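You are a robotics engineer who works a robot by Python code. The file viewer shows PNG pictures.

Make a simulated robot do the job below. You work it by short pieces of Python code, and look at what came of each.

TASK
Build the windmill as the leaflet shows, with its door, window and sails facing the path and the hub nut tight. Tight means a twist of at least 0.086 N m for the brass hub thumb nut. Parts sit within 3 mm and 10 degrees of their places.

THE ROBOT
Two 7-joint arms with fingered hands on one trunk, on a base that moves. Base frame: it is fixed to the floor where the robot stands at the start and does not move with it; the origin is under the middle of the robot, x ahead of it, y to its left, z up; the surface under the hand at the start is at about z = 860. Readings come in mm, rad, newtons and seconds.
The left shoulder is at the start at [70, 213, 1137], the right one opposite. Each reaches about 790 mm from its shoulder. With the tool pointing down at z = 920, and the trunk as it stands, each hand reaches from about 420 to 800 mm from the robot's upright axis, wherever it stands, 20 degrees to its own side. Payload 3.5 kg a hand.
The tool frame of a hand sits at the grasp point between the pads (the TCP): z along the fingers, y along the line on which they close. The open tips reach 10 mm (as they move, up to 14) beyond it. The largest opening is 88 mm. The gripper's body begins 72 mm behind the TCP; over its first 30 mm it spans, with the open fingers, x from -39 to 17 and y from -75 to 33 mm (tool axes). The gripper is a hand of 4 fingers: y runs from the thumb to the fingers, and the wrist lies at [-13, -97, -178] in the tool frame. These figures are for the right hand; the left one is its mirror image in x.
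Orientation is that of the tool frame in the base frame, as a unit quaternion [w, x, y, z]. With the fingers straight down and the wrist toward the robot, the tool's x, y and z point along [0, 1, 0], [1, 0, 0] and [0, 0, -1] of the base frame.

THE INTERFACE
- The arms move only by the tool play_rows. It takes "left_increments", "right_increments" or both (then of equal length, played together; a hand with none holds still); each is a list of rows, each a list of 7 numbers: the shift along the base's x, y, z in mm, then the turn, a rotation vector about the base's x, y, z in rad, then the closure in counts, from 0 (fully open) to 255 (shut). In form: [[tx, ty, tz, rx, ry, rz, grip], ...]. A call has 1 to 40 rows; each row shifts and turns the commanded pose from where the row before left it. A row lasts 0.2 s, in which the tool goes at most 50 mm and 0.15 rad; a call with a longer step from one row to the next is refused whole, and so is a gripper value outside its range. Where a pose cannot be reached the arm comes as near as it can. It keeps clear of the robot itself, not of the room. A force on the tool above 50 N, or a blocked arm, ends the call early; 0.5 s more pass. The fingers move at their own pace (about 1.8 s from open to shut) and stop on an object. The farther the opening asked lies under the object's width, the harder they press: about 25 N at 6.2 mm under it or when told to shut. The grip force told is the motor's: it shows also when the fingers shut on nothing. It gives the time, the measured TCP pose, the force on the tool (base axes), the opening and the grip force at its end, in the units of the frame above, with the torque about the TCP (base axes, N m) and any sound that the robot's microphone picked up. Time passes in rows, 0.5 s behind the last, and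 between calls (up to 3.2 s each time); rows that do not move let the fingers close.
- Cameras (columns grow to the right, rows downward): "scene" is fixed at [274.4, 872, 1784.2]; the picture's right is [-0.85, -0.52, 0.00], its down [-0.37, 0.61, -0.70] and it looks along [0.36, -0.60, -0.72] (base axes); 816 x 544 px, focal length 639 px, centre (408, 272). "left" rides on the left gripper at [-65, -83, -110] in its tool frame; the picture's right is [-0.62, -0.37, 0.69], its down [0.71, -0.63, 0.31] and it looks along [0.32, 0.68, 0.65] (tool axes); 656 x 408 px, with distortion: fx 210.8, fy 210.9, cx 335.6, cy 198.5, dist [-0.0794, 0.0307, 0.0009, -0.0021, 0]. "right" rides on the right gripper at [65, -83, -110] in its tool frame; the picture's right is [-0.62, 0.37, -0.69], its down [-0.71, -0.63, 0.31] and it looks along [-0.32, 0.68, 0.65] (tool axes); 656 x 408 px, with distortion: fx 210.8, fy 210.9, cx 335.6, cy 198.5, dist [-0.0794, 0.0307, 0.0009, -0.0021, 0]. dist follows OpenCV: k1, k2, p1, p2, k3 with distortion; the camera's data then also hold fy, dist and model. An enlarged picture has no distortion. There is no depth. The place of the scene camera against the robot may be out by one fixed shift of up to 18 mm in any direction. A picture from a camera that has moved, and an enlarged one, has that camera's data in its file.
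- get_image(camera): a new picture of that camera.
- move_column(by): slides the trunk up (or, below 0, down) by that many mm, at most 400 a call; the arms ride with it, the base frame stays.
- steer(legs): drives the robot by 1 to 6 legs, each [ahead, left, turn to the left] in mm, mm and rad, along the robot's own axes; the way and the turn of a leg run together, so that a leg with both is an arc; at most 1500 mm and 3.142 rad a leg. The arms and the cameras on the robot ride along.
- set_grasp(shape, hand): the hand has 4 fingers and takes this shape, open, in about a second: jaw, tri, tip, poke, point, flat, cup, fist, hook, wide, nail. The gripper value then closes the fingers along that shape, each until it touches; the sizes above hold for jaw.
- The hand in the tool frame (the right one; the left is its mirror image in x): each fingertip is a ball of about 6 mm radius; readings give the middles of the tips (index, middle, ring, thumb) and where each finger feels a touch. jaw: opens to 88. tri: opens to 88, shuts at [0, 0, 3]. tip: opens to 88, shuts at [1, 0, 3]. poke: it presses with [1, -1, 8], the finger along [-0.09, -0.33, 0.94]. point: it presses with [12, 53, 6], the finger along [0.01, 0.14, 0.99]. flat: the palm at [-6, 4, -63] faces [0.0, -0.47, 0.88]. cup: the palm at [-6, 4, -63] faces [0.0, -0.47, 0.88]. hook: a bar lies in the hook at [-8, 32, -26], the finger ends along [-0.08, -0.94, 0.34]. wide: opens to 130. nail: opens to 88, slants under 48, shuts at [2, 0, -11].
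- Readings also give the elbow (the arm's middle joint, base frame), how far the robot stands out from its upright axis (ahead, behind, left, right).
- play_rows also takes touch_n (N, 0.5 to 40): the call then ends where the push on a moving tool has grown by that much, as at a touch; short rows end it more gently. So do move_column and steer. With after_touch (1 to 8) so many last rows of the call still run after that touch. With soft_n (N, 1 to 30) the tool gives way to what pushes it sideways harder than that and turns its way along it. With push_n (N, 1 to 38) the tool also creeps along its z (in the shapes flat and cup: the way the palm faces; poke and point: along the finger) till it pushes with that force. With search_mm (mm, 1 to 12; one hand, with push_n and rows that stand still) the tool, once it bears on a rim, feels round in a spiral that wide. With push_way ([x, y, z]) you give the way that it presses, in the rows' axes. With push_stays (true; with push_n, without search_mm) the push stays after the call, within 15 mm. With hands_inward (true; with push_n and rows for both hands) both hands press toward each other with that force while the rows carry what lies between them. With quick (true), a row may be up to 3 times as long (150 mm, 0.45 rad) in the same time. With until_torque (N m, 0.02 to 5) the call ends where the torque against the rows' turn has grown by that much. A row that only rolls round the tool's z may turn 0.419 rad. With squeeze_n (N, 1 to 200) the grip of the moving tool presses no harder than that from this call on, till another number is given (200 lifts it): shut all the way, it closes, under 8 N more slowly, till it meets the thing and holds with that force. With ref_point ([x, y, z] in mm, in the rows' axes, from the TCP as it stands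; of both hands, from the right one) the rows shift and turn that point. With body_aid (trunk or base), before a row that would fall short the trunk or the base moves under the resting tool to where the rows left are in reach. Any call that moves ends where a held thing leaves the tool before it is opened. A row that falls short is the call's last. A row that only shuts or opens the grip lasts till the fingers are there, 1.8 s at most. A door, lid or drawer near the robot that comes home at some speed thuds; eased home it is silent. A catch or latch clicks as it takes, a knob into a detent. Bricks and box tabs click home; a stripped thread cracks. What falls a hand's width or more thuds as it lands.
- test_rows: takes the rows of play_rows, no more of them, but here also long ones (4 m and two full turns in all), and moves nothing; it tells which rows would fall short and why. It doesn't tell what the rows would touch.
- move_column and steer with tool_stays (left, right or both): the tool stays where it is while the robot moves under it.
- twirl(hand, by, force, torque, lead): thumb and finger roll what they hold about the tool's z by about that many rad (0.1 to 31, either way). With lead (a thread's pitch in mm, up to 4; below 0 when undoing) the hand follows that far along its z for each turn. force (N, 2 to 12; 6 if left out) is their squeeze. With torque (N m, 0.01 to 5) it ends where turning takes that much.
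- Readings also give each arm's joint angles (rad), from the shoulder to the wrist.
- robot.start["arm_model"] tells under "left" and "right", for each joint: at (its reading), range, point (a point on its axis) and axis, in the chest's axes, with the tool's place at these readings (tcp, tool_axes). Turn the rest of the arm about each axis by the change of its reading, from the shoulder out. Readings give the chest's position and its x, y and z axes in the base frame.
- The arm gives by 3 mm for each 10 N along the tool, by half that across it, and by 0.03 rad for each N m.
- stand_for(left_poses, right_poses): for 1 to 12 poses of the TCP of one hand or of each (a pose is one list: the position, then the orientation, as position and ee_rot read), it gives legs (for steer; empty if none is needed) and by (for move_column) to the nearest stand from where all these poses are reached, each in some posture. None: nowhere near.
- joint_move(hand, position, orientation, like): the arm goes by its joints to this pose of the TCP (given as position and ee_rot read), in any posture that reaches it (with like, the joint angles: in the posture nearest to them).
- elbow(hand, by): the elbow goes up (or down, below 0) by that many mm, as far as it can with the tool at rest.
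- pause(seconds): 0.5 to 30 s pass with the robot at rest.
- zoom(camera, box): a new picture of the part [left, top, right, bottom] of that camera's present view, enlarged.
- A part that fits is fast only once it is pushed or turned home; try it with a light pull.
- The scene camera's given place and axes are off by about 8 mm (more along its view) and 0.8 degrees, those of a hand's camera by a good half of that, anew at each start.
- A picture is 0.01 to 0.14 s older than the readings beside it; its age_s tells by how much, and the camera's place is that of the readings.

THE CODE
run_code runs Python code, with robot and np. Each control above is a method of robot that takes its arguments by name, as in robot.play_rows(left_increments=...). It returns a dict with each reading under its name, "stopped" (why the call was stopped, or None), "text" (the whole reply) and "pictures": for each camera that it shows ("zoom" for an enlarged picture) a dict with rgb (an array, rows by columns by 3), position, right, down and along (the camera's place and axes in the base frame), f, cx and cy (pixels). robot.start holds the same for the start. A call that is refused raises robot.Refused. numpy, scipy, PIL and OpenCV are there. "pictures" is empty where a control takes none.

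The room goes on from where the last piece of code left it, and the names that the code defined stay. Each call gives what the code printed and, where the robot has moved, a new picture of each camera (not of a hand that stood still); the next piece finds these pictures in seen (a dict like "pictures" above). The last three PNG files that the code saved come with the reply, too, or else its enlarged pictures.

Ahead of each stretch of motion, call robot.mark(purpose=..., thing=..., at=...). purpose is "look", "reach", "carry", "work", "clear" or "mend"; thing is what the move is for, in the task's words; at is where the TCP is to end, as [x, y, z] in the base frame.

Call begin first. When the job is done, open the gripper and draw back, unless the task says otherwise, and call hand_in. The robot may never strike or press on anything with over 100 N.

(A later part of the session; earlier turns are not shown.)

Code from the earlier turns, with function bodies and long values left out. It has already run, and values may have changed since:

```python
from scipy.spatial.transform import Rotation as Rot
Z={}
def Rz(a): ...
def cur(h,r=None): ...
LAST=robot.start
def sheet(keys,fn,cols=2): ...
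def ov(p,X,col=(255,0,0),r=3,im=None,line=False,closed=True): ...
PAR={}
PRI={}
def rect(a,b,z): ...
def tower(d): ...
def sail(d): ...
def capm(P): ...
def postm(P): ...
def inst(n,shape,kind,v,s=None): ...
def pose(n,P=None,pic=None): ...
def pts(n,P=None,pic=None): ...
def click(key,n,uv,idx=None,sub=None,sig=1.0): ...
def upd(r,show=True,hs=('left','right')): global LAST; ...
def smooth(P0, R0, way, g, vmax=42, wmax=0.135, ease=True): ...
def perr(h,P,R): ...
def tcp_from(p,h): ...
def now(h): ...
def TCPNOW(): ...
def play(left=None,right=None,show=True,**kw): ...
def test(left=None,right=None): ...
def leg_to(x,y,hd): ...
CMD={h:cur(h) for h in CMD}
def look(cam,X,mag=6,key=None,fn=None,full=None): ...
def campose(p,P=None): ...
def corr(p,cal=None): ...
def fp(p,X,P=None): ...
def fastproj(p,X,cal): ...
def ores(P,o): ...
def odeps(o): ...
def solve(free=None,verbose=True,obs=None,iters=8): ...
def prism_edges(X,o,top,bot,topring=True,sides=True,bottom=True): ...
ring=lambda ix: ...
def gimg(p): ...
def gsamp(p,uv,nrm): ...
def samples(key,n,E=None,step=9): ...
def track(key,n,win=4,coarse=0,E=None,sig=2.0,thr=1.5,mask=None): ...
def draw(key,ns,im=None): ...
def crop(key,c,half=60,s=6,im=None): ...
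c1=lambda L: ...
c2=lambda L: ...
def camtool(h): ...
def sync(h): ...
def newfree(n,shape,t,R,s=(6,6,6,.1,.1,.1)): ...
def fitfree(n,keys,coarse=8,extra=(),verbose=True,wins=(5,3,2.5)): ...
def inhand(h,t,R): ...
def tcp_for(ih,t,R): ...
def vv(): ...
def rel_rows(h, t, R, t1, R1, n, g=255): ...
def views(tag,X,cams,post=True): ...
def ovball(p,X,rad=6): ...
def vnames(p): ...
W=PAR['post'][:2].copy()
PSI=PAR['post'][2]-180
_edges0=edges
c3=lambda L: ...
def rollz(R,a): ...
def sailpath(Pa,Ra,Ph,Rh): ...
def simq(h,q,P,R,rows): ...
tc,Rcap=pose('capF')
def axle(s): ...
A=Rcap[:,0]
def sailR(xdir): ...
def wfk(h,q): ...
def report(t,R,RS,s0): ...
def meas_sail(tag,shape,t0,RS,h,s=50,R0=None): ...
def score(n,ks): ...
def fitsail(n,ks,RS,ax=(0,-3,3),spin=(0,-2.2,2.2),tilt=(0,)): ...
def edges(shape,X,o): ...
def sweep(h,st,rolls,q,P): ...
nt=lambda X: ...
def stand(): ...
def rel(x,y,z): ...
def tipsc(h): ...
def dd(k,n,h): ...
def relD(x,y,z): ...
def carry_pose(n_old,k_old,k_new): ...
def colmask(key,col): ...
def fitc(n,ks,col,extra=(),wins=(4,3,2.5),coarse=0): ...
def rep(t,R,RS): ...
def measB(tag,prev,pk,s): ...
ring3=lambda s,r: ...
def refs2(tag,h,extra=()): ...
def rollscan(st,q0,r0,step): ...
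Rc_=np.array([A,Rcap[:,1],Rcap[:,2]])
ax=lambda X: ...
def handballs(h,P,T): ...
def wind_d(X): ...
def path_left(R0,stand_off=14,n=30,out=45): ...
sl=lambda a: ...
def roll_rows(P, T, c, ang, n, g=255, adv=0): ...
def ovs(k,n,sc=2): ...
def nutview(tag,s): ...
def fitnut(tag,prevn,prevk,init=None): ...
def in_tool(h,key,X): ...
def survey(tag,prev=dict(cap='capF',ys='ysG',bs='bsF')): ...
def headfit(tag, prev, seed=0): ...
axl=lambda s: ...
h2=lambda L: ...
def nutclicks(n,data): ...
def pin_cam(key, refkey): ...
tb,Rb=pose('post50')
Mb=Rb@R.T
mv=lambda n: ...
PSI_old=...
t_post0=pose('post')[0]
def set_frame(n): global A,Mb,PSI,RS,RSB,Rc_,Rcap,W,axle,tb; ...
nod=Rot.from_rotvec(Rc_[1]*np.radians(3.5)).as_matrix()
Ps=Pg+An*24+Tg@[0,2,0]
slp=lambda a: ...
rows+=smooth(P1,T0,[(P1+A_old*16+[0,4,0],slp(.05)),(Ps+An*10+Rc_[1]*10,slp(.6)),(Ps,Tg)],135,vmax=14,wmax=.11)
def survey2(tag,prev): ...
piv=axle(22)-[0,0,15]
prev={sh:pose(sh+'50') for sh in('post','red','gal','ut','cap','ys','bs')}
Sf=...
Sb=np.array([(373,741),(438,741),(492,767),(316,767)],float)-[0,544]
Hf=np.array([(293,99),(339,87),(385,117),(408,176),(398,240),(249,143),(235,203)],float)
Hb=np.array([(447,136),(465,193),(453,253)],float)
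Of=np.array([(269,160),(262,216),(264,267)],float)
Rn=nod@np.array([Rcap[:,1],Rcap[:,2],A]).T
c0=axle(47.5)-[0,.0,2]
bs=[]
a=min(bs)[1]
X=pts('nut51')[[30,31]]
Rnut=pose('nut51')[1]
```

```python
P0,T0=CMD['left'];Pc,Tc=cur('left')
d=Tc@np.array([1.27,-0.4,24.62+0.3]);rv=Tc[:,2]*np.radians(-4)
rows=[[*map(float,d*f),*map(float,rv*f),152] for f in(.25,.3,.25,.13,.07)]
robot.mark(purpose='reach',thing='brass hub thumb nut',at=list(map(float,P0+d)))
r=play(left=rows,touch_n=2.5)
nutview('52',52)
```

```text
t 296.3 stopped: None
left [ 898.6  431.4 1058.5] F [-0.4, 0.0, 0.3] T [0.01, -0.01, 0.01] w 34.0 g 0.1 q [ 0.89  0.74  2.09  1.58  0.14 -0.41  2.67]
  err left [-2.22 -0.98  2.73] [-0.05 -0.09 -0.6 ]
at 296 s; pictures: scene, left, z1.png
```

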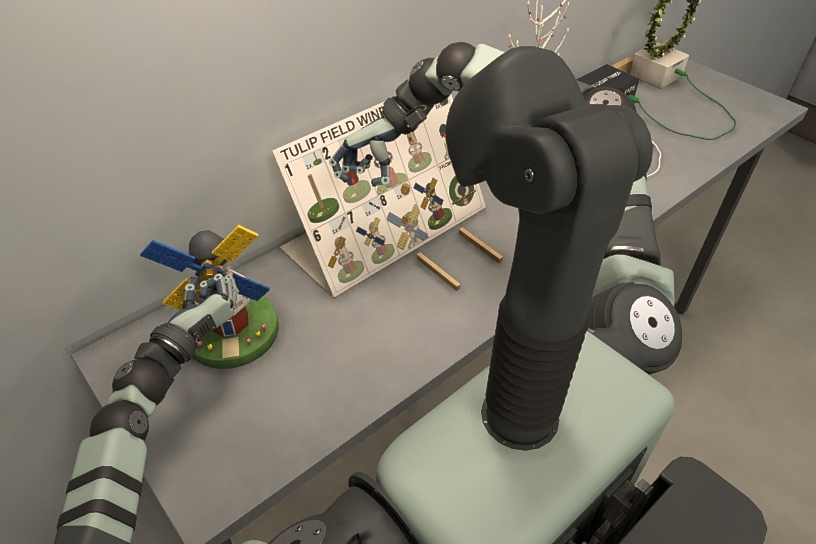

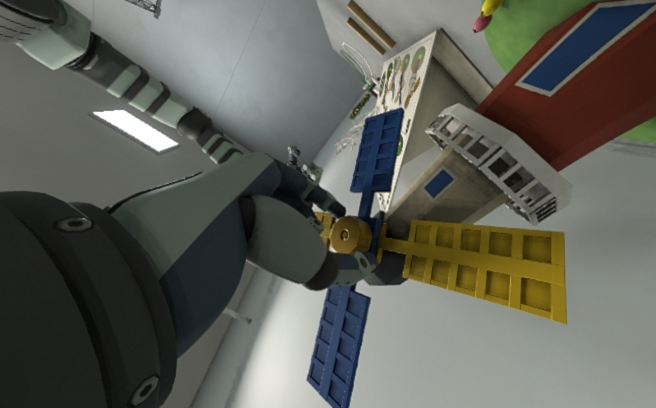

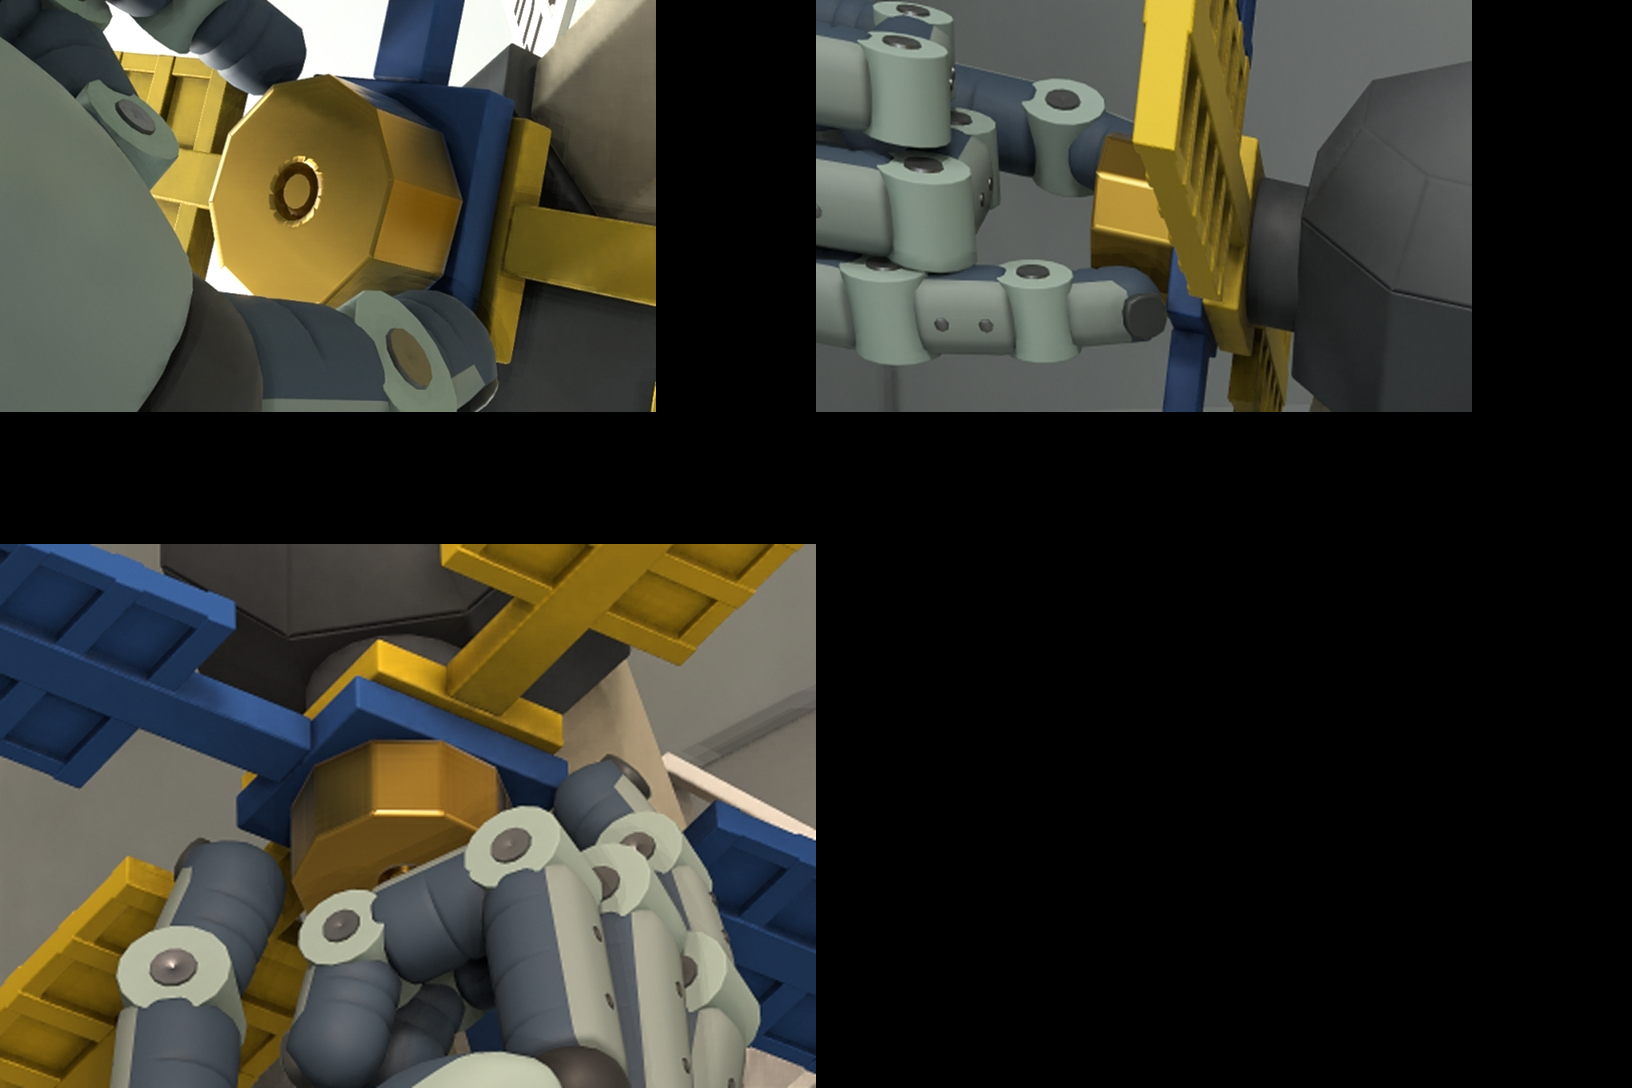

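```python
look('left',[*W,950],1.8,'H52t');look('left',axle(42),1.5,'H52s');campose(Z['H52n']);nv=vnames(Z['H52n'])[1];PRI[nv]=(np.zeros(6),np.array([2.5,2.5,2.5,.005,.005,.005]))
Hf=np.array([(276,83),(326,75),(372,112),(392,182),(376,256),(229,133),(209,199),(221,262)],float);Hb=np.array([(441,139),(460,201),(445,268)],float)
q=fp(Z['H52n'],pts('nut51'));uv=np.r_[Hf,Hb];off=np.array([296,191])-q[30]
idx=[int(np.linalg.norm(q[:10]+off-u,axis=1).argmin()) for u in Hf]+[10+int(np.linalg.norm(q[10:20]+off-u,axis=1).argmin()) for u in Hb]
click('H52n','nut51',np.r_[uv,[[296,191]]],idx=idx+[30],sig=2);solve(free=[nv],verbose=False)
for c,w in((6,4),(0,3),(0,2.5)):
    track('H52t','red51',w,coarse=c);track('H52t','ut51',w,coarse=c);track('H52t','gal51',w,coarse=c);solve(free=[nv],verbose=False)
solve(free=[nv]);X=pts('nut51')[[30,31]];it=in_tool('left','H52n',X);print(it,LAST['left_fingertips'])
# fingertips in the scene and right pictures, from the corrected tool pose
z=Z['H52n'];oc,Rcm=campose(z);P_=dict(PAR);P_[nv]=np.zeros(6);P_[vnames(z)[2]]=np.zeros(3);o0,R0c=campose(z,P_);Pc,Tc=cur('left')
tipsW=oc+(Pc+np.array(LAST['left_fingertips'])[[0,3]]@Tc.T-o0)@R0c@Rcm.T;print(ax(tipsW))
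pin_cam('O52n','O51n')
sheet([ov(Z['H52n'],tipsW,r=6*9.7,im=draw('H52n','nut51')),ov(Z['O52n'],tipsW,r=6*6.2,im=draw('O52n','nut51')),ov(Z['S52n'],tipsW,r=6*8,im=draw('S52n','nut51'))],'z1.png')
```

```text
{'H52n:nut51': 3.0, 'H52t:red51': 0.8, 'H52t:ut51': 0.8, 'H52t:gal51': 1.3}
v_left66 [ 2.71 -1.12 -2.17 -0.   -0.    0.  ] +- [0.32 0.34 0.2  0.   0.   0.  ]
[[ 3.76  0.31 -3.49]
 [ 3.85  0.41  9.15]] [[0.1, 23.8, 4.1], [6.7, -2.5, -38.9], [21.5, -5.8, -47.6], [0.0, -24.0, 2.2]]
[[ 52.84  22.58  -4.56]
 [ 55.14 -25.08  -7.92]]
at 296 s; pictures: z1.png
```

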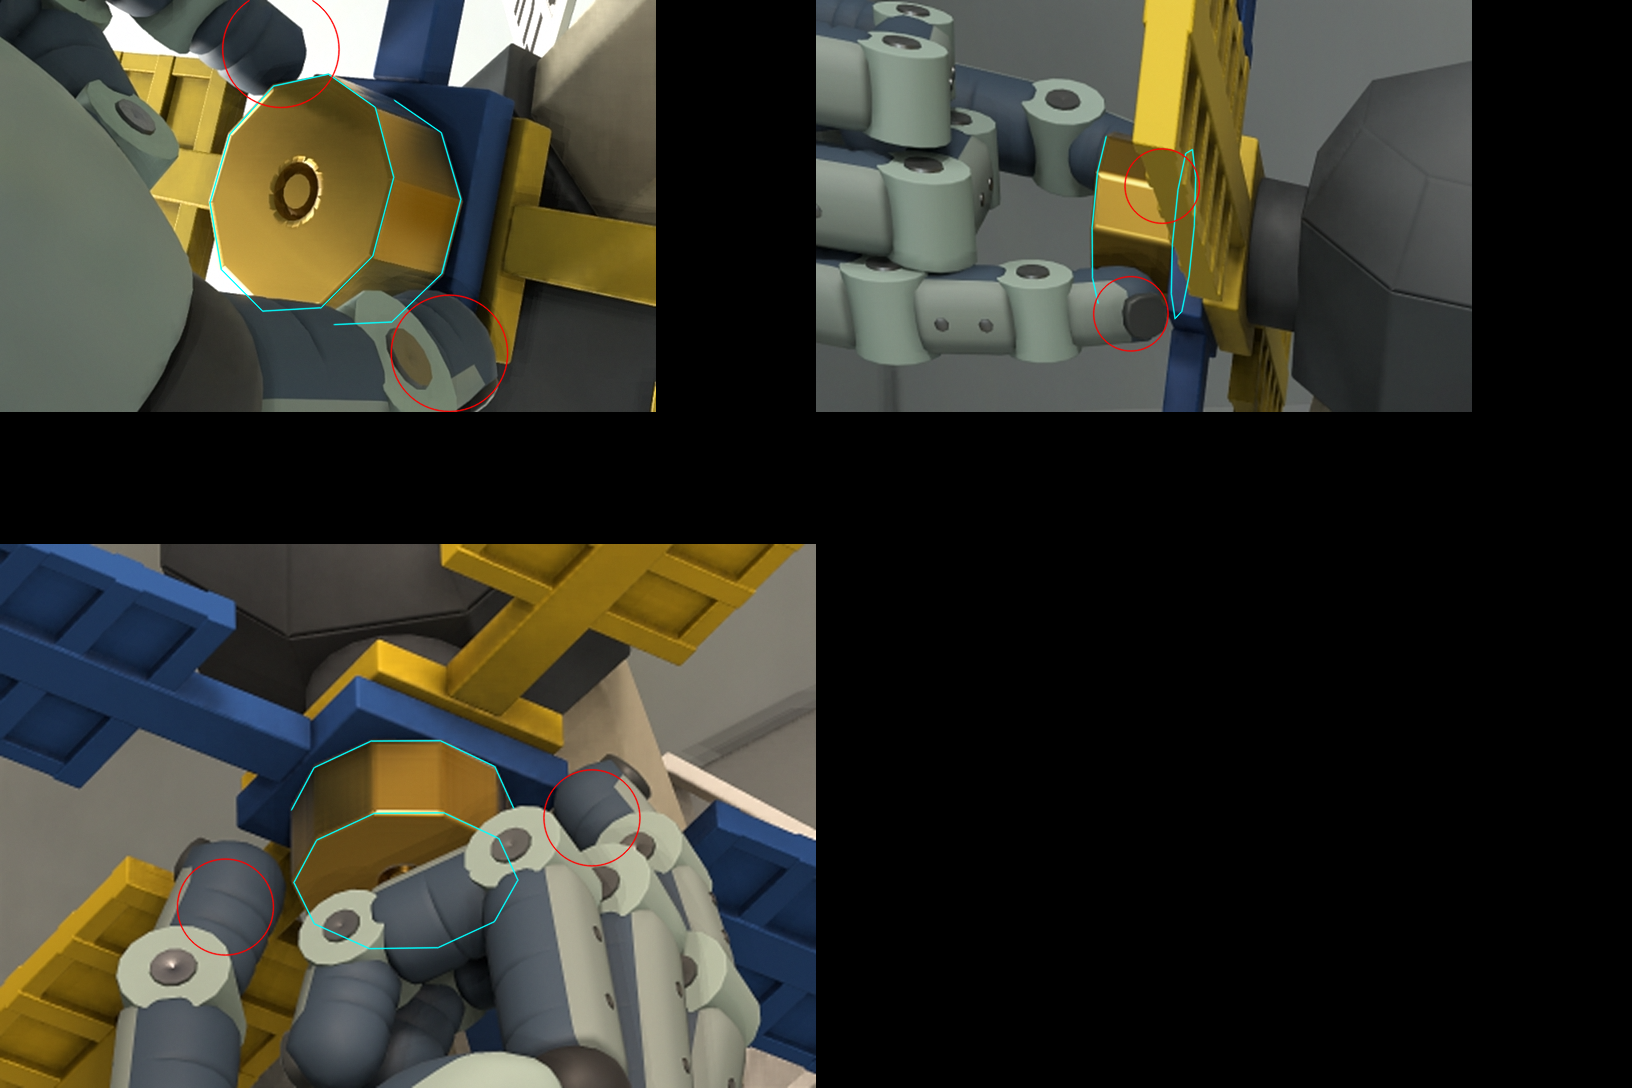

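```python
d=Rc_.T@np.array([0.5,-0.3,1.4])
robot.mark(purpose='reach',thing='brass hub thumb nut',at=list(map(float,CMD['left'][0]+d)))
r=play(left=[[*map(float,d),0,0,0,152],[0,0,0,0,0,0,255]],squeeze_n=14)
print(LAST['left_fingertips'],'F',Rc_@np.array(r['left_contact_force']),'T',Rc_@np.array(r['left_wrist_torque']))
nutview('53',52)
```

```text
t 297.8 stopped: None
left [ 898.3  430.7 1059.8] F [-0.3, 0.7, 2.0] T [-0.08, 0.0, -0.07] w 20.6 g 13.7 q [ 0.89  0.74  2.09  1.58  0.14 -0.41  2.67]
  err left [-2.05  0.29  2.83] [ 0.09  0.04 -0.38]
  touch [[-0.1, 15.9, 8.4], None, None, [-0.7, -14.1, 1.8]]
[[0.0, 16.6, 4.3], [6.6, -3.2, -43.5], [20.6, -6.3, -50.5], [-0.3, -17.9, 2.3]] F [ 0.71 -0.26  2.  ] T [ 0.06  0.06 -0.07]
at 298 s; pictures: scene, left, z1.png
```

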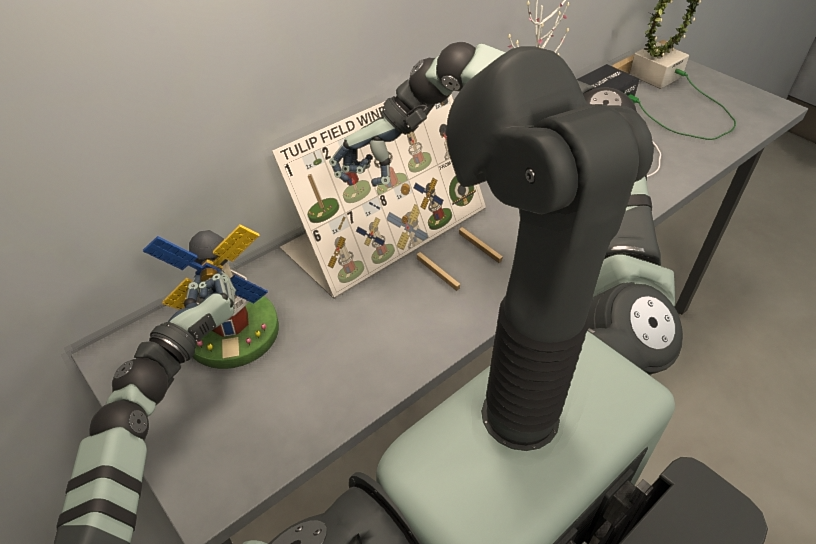

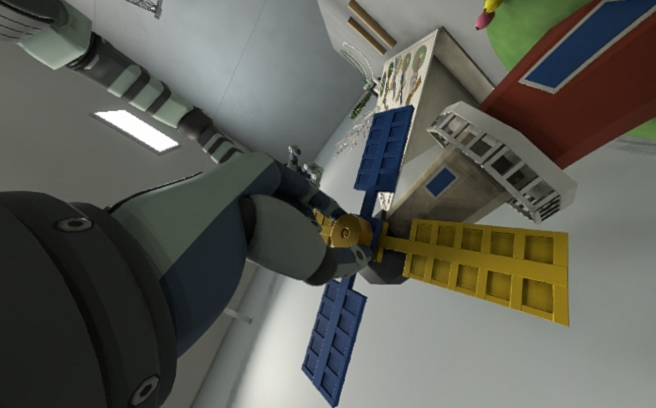

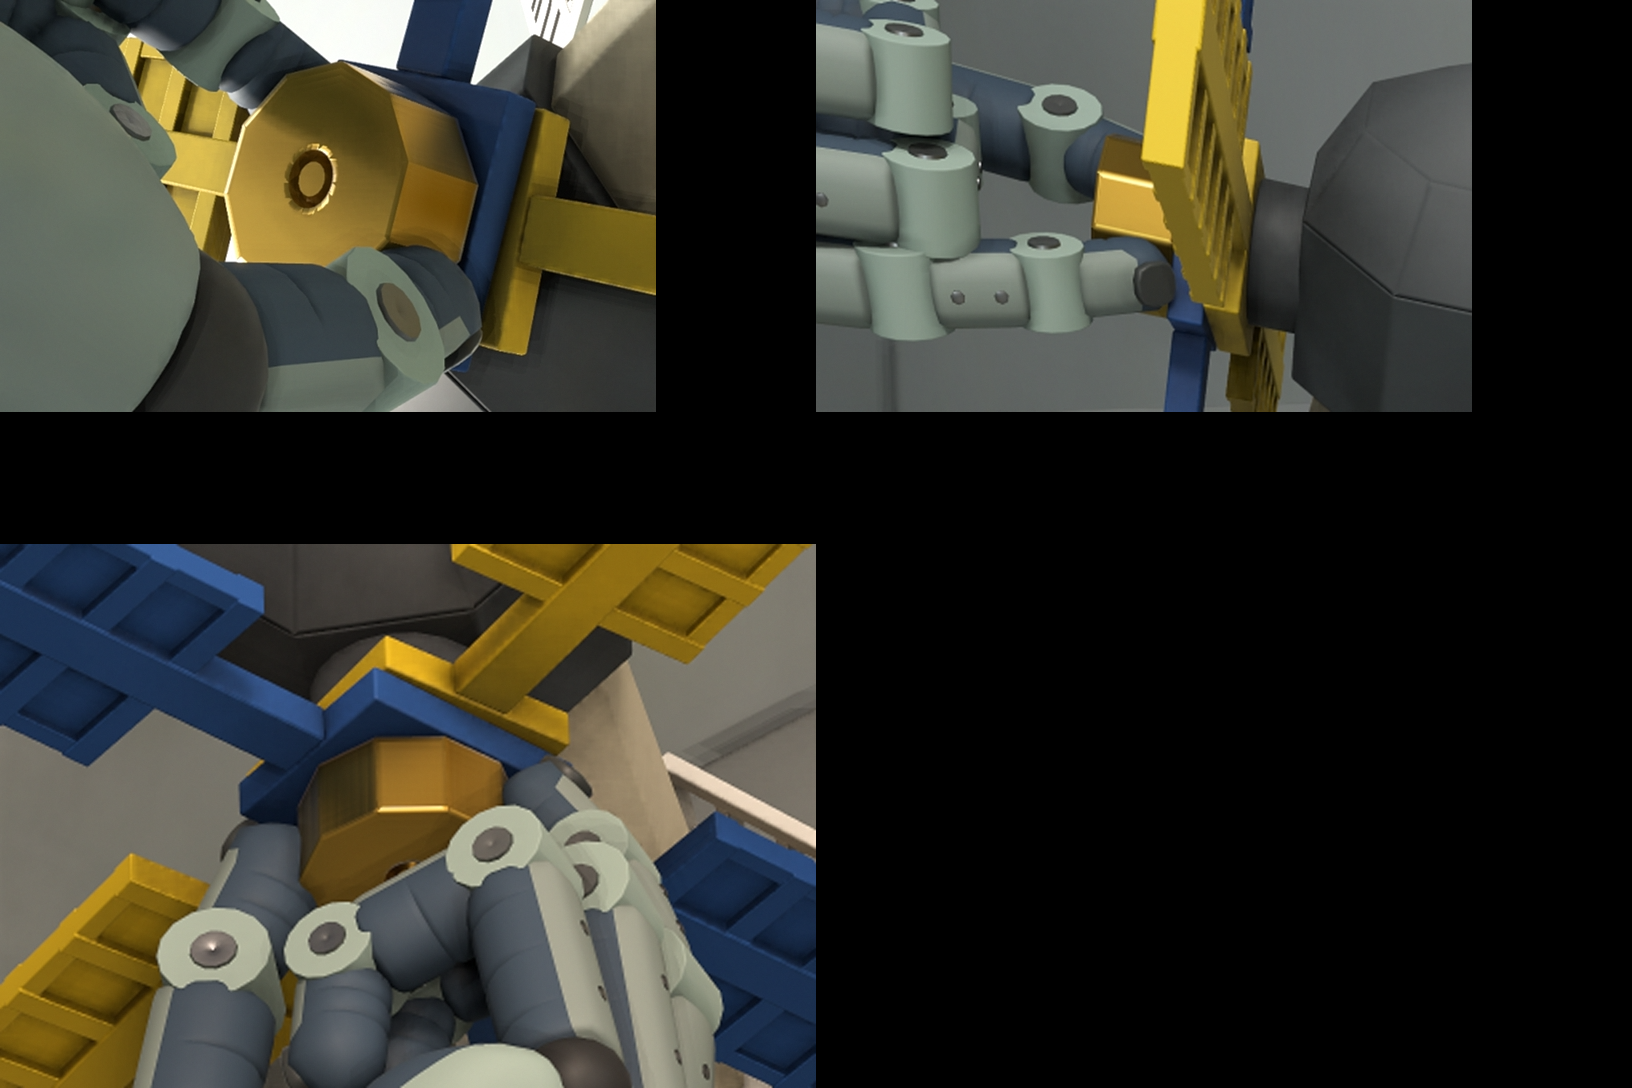

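```python
d=Rc_.T@np.array([2.2,-0.2,0.4])
robot.mark(purpose='mend',thing='brass hub thumb nut',at=list(map(float,CMD['left'][0]+d)))
r=play(left=[[0,0,0,0,0,0,168],[*map(float,d),0,0,0,168],[0,0,0,0,0,0,255]],squeeze_n=14)
print(LAST['left_fingertips'],'F',Rc_@np.array(r['left_contact_force']),'T',Rc_@np.array(r['left_wrist_torque']))
nutview('54',52)
```

```text
t 300.3 stopped: None
left [ 895.9  433.2 1059.4] F [0.2, -0.7, 2.5] T [0.0, -0.04, -0.01] w 22.2 g 14.0 q [ 0.89  0.75  2.09  1.59  0.14 -0.41  2.68]
  err left [-1.03 -0.48  3.62] [-0.09  0.02 -0.56]
  touch [[-1.2, 12.3, 2.7], None, None, [-1.5, -14.3, 1.8]]
[[-2.8, 15.4, 2.7], [7.8, -2.3, -44.2], [22.1, -6.4, -50.4], [-0.3, -17.9, 2.3]] F [-0.65  0.36  2.5 ] T [-0.03  0.03 -0.01]
at 300 s; pictures: scene, z1.png
```

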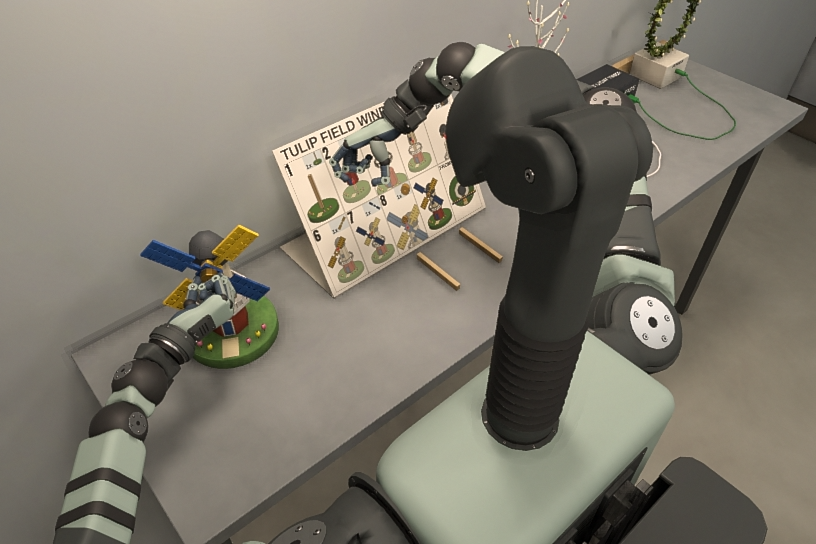

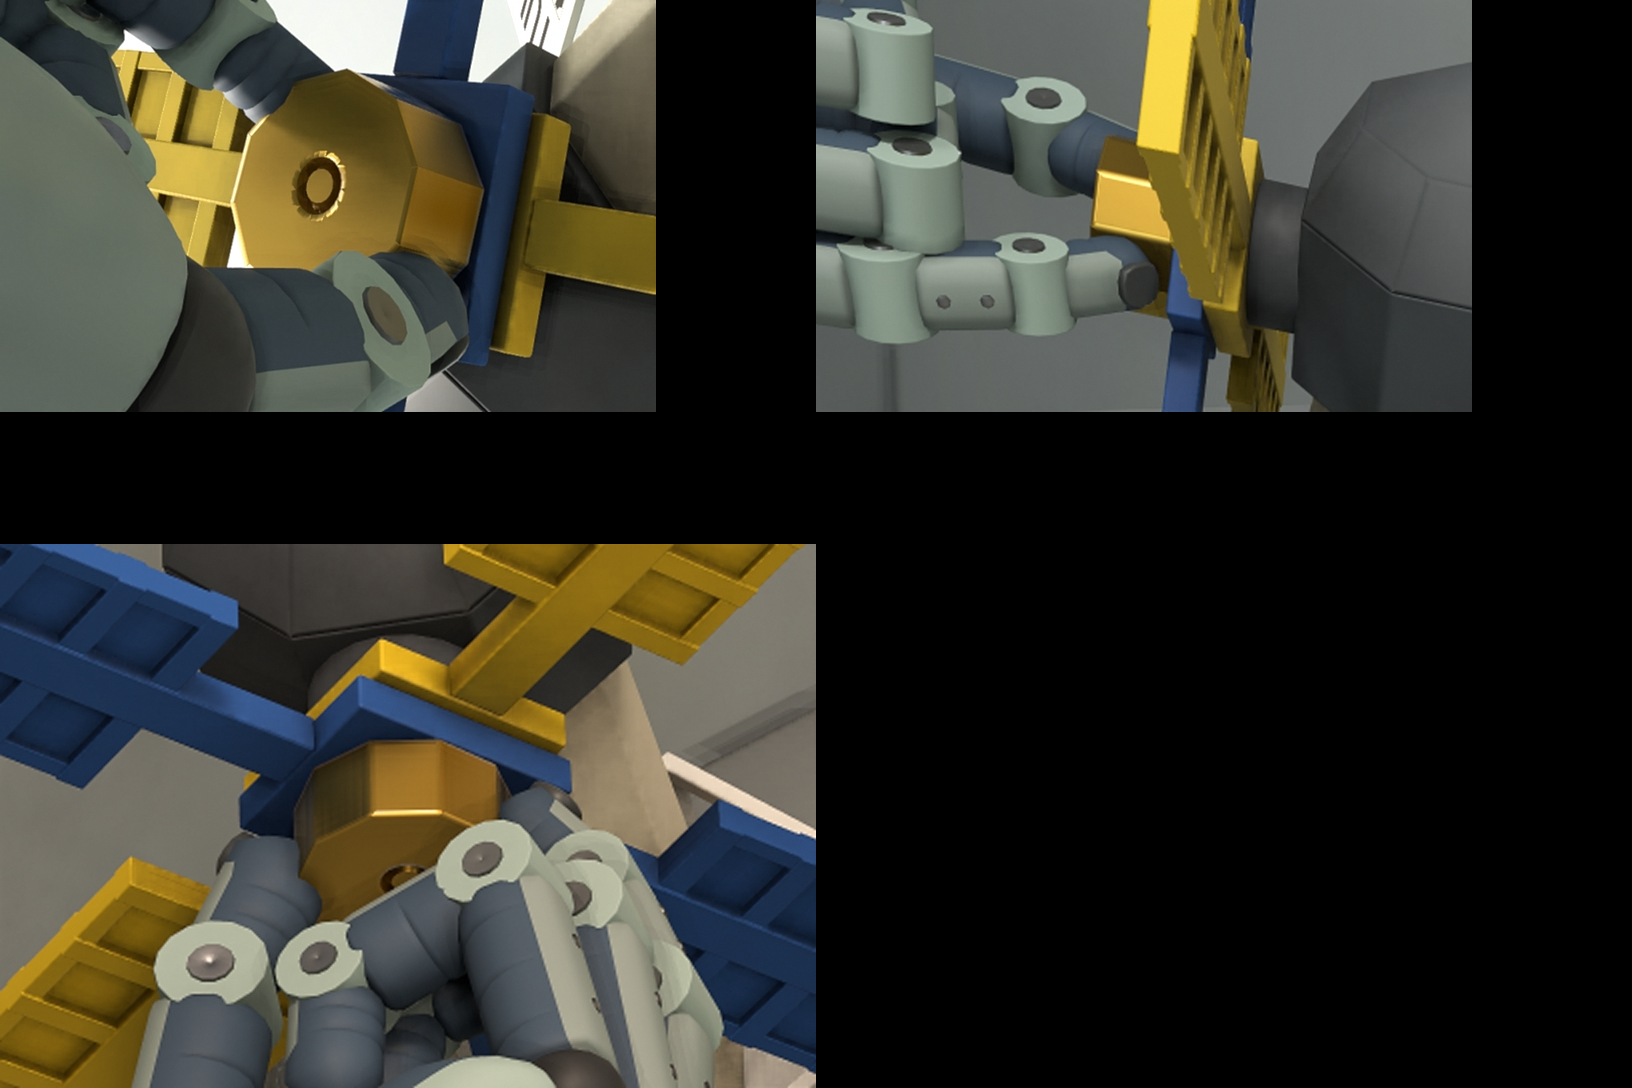

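```python
Tc=cur('left')[1];zt_=Tc[:,2].copy();TURN=[0.]
def turn(n,step,up=0,**kw):
    rows=[[0,0,float(up/3 if i<3 else 0),*map(float,zt_*step),255] for i in range(n)]
    R0=cur('left')[1];r=play(left=rows,**kw);a=Rot.from_matrix(cur('left')[1]@R0.T).as_rotvec()@zt_;TURN[0]+=a
    print('turned',round(a,3),'total',round(TURN[0],3),'F',Rc_@np.array(r['left_contact_force']),'twist',round(-np.array(r['left_wrist_torque'])@zt_,3),LAST['left_fingertips'][0],LAST['left_fingertips'][3]);return r
robot.mark(purpose='work',thing='brass hub thumb nut',at=list(map(float,CMD['left'][0]+[0,0,1.2])))
r=turn(10,0.015,up=1.2,until_torque=0.12)
nutview('55',52);look('right',[*W,900],5,'O55p');pin_cam('O55p','O51p');look('scene',[*W,905],6,'S55p');sheet([draw('O55p',['post51','red51']),draw('S55p',['post51','red51'])],'z2.png')
```

```text
t 302.6 stopped: None
left [ 896.4  433.8 1062.2] F [0.8, 0.1, -0.1] T [-0.02, 0.03, -0.02] w 21.5 g 13.9 q [ 0.93  0.78  2.09  1.63  0.23 -0.34  2.58]
  err left [-1.53 -1.08  2.02] [-0.06 -0.35 -0.45]
  touch [[-1.0, 12.3, 1.8], None, None, [-2.3, -14.2, 1.8]]
turned 0.145 total 0.145 F [-0.48 -0.65 -0.1 ] twist 0.037 [-2.8, 15.4, 2.7] [-2.0, -17.9, 2.3]
at 303 s; pictures: scene, left, z1.png, z2.png
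```

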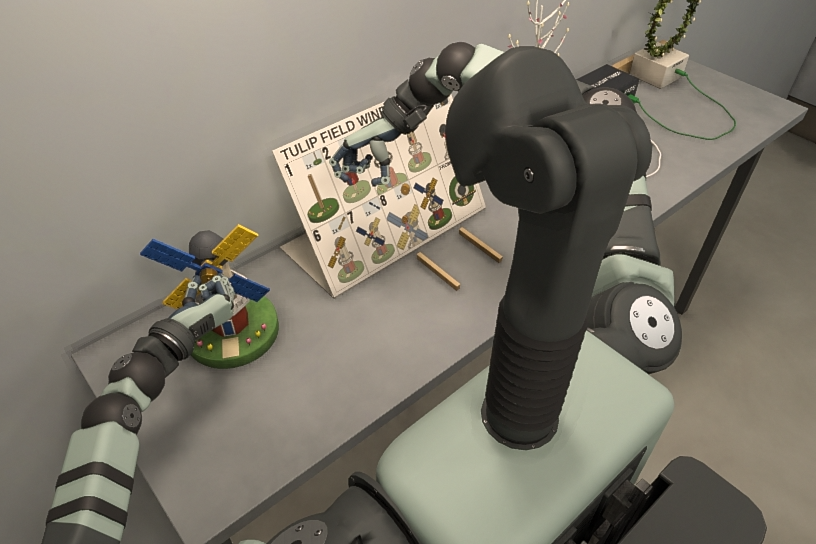

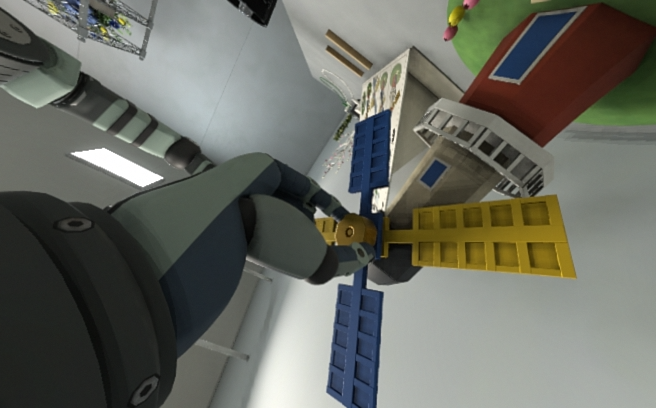

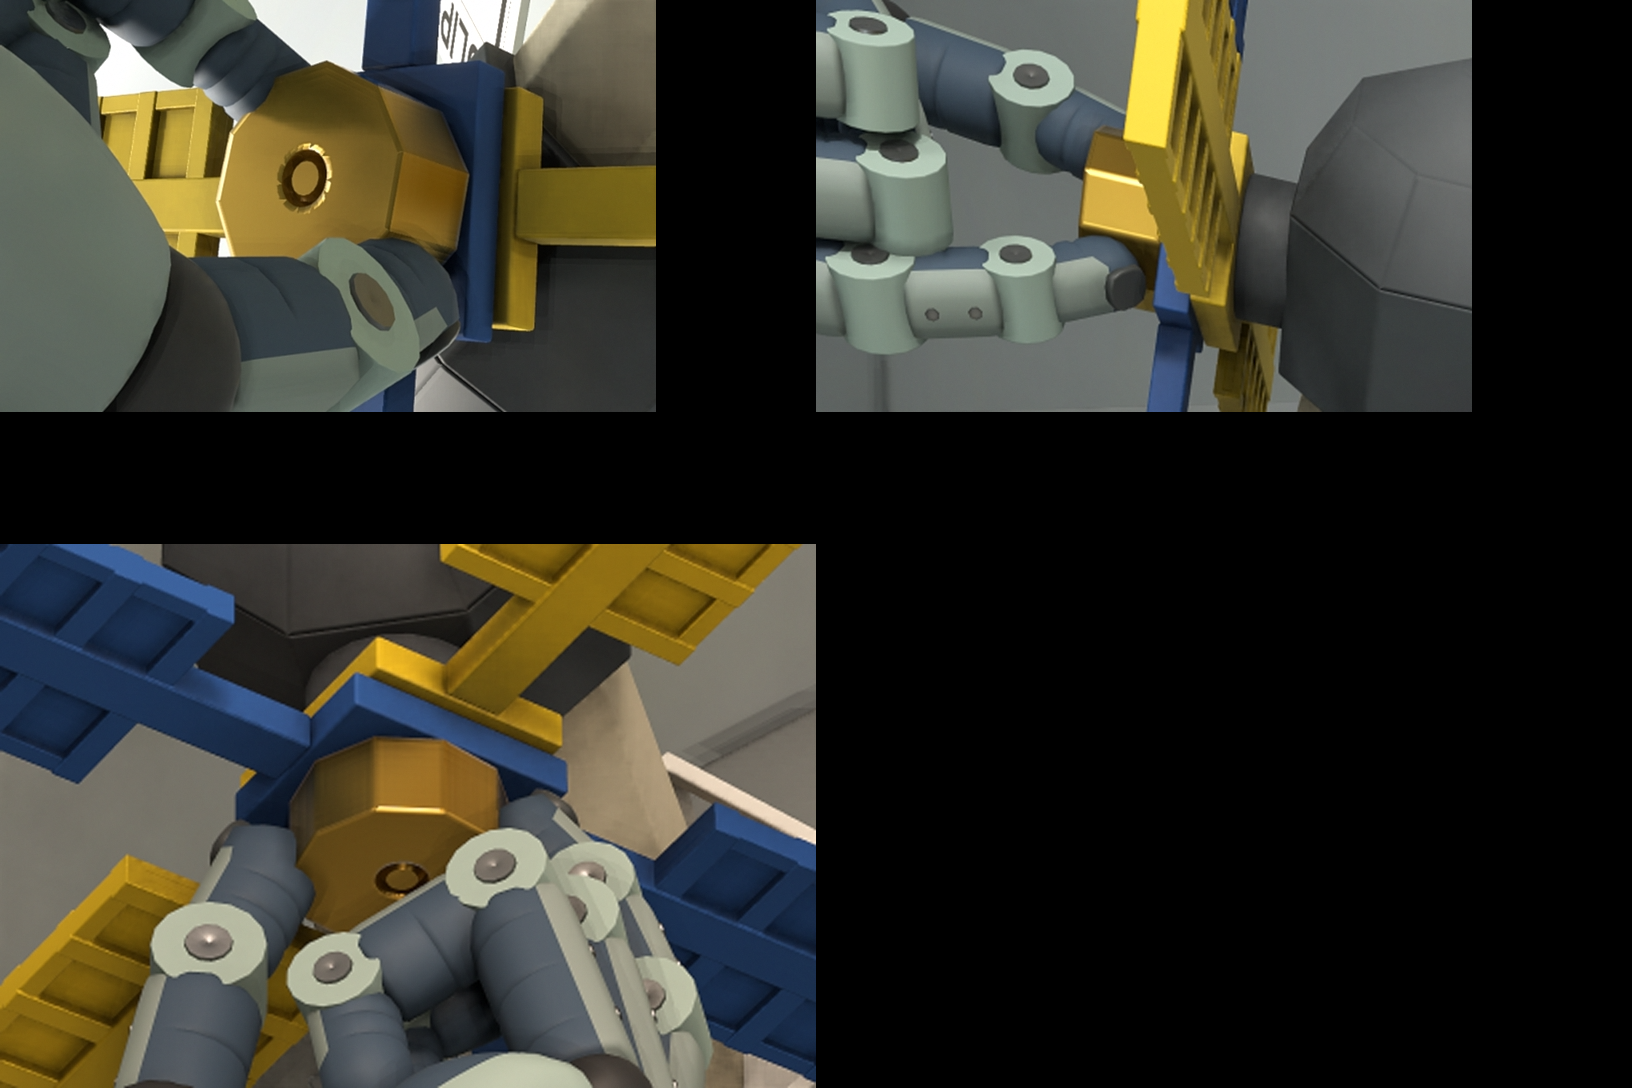

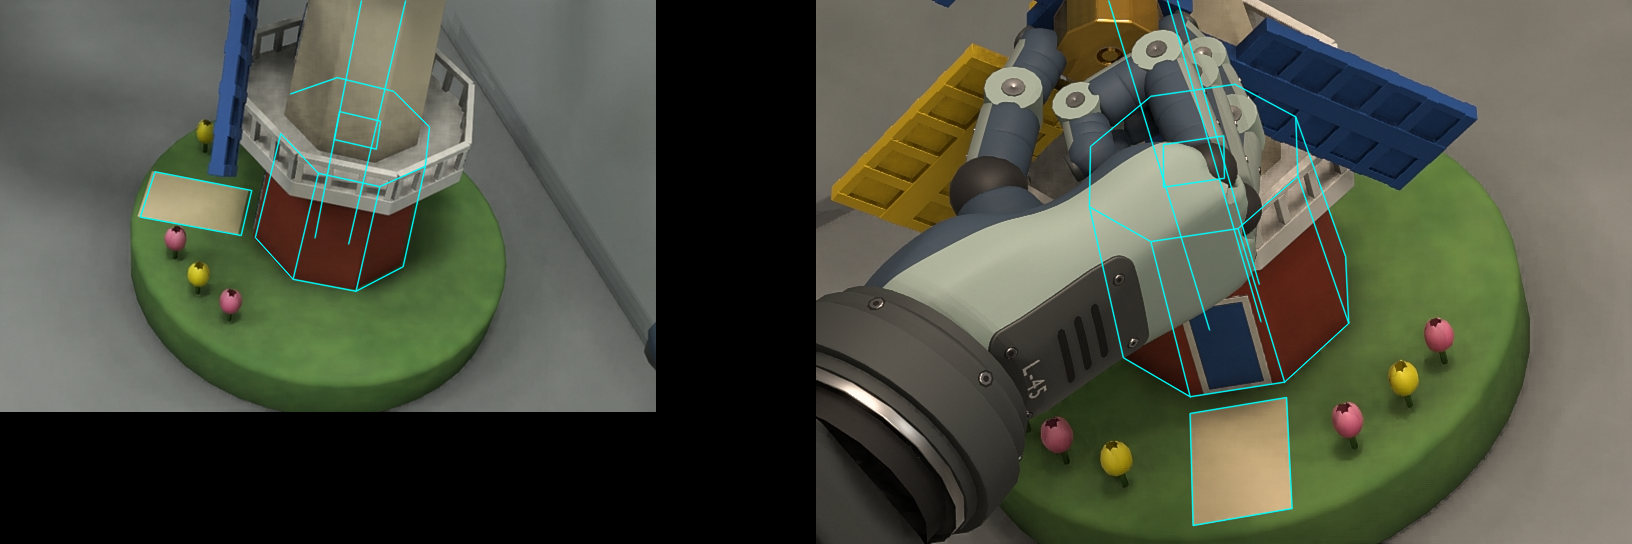

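```python
r=turn(12,0.015,until_torque=0.09)
def chk(tag):
    nutview(tag,52);look('scene',[*W,905],6,'S%sp'%tag);look('right',[*W,900],5,'O%sp'%tag);pin_cam('O%sp'%tag,'O51p')
    sheet([Z['H%sn'%tag]['rgb'],Z['O%sn'%tag]['rgb'],Z['S%sn'%tag]['rgb'],draw('S%sp'%tag,['post51','red51'])],'z1.png')
chk('56')
```

```text
t 305.3 stopped: None
left [ 896.3  433.5 1061.7] F [0.9, -0.4, 0.6] T [0.01, -0.01, -0.02] w 21.5 g 13.9 q [ 1.01  0.8   2.03  1.66  0.29 -0.26  2.48]
  err left [-1.43 -0.78  2.52] [ 0.39 -0.18 -0.23]
  touch [[-1.3, 11.8, 2.9], None, None, [-2.3, -14.0, 3.1]]
turned 0.176 total 0.321 F [-0.91 -0.37  0.6 ] twist -0.013 [-2.8, 15.4, 2.7] [-2.0, -17.9, 2.3]
at 305 s; pictures: scene, left, z1.png
```

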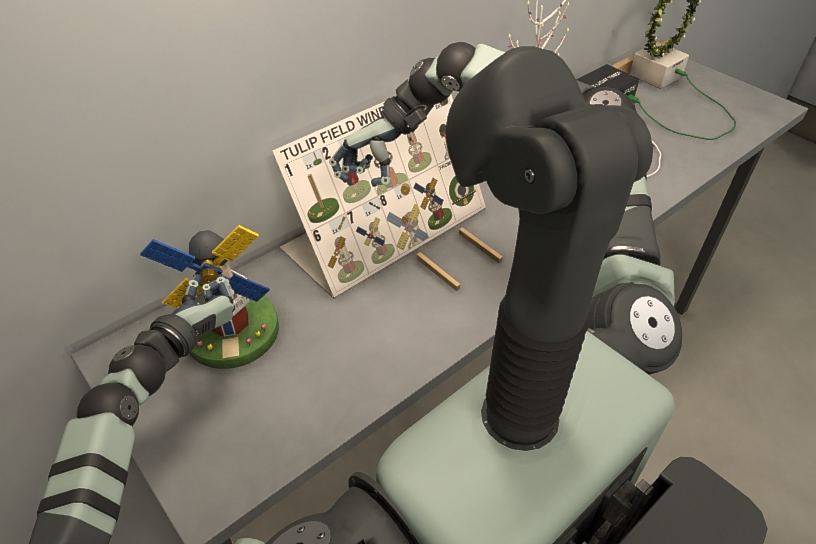

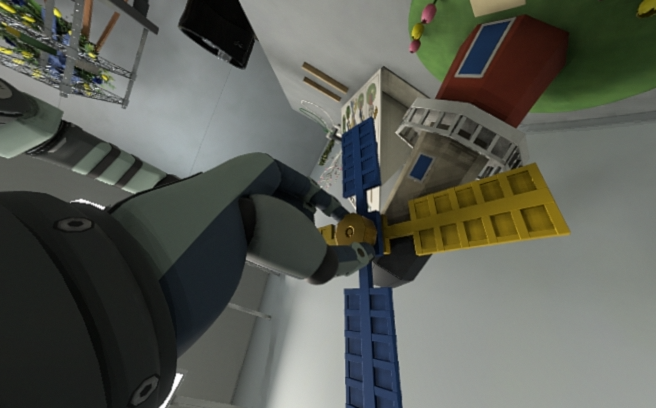

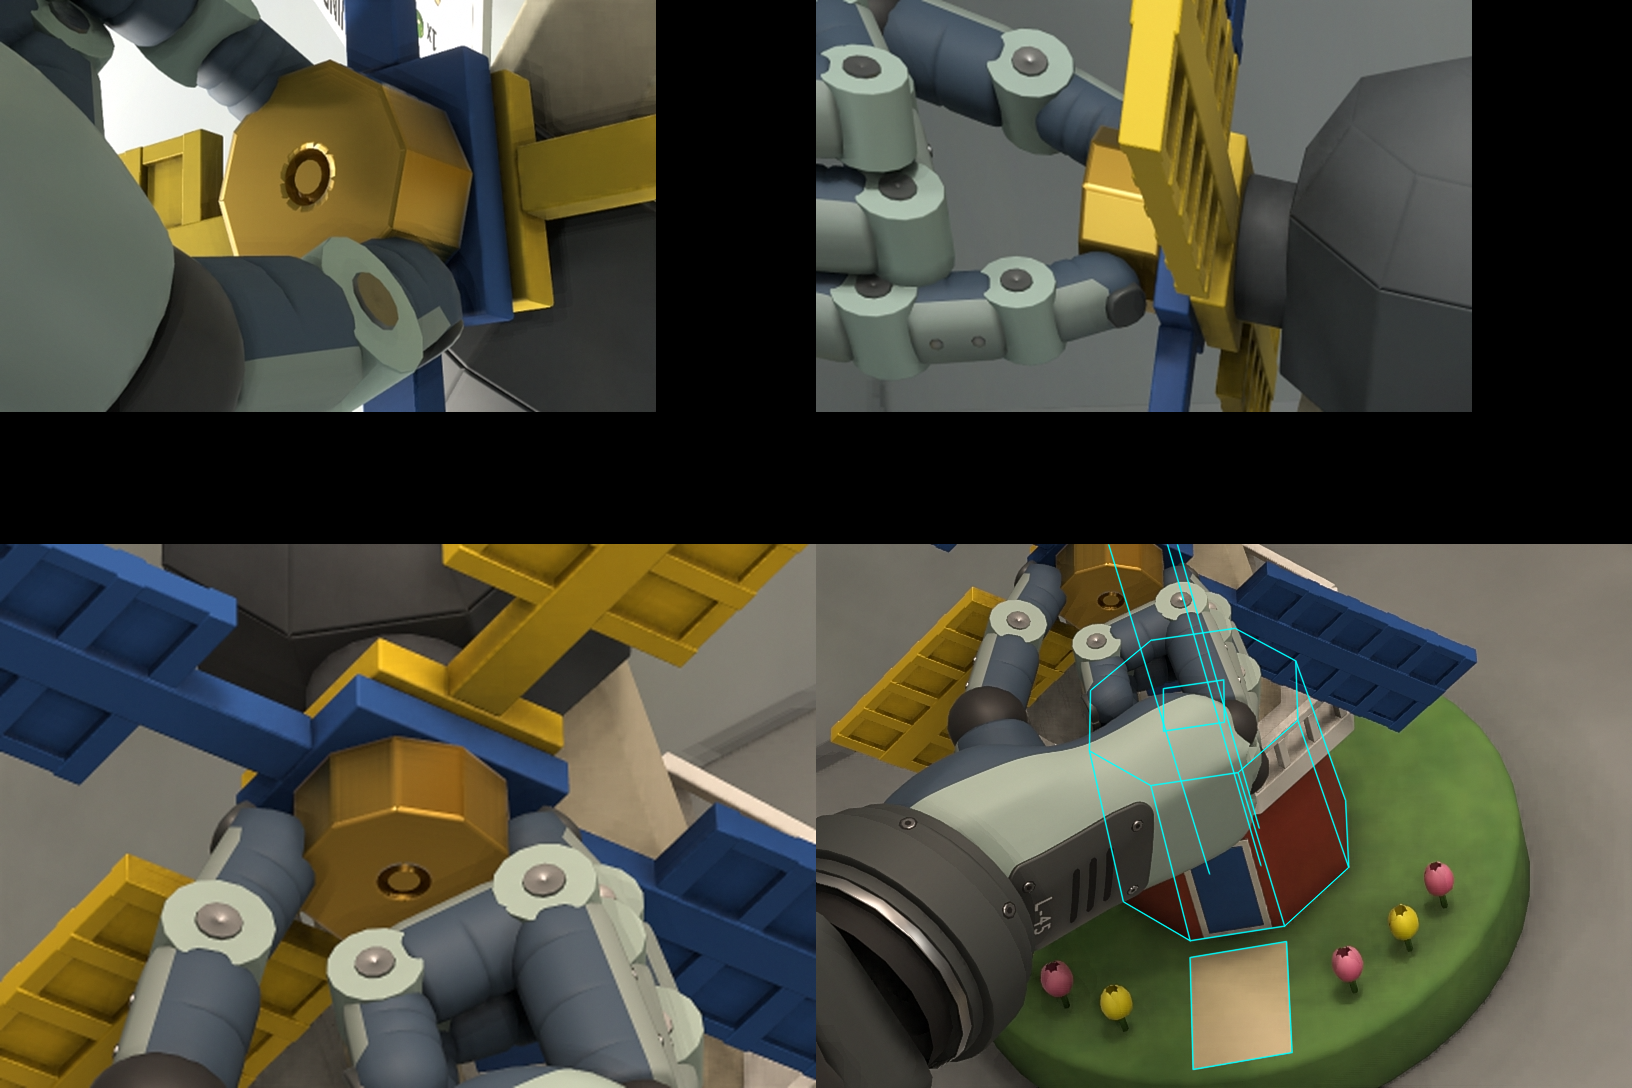

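```python
OFF=np.array([-2,-0.8,0.])
def turn2(steps,corr=np.zeros(3),**kw):
    Pc,Tc=cur('left');c=Tc@OFF;rows=[];n=len(steps)
    for i,s in enumerate(steps):
        c1=Rot.from_rotvec(zt_*s).as_matrix()@c;rows.append([*map(float,c-c1+(corr/3 if i<3 else 0)),*map(float,zt_*s),255]);c=c1
    r=play(left=rows,**kw);a=Rot.from_matrix(cur('left')[1]@Tc.T).as_rotvec()@zt_;TURN[0]+=a
    print('turned',round(a,3),'total',round(TURN[0],3),'F',Rc_@np.array(r['left_contact_force']),'twist',round(-np.array(r['left_wrist_torque'])@zt_,3),LAST['left_fingertips'][0],LAST['left_fingertips'][3],r.get("left joints allow a turn about the tool's z of"));return r
r=turn2([0.04]*20,until_torque=0.10,touch_n=4)
chk('57')
```

```text
t 309.6 stopped: None
left [ 897.6  433.3 1059.2] F [0.1, -1.8, 1.7] T [-0.02, -0.03, -0.03] w 21.6 g 13.6 q [1.32 0.79 1.8  1.82 0.56 0.24 2.11]
  err left [-3.28 -1.25  3.58] [0.55 0.06 0.03]
  touch [[-1.5, 11.9, 2.6], None, None, [-1.7, -13.9, 1.5]]
turned 0.801 total 1.122 F [-1.37  1.19  1.69] twist -0.005 [-2.8, 15.4, 2.7] [-0.7, -17.6, 1.8] [3.316, -1.745]
at 310 s; pictures: scene, left, z1.png
```

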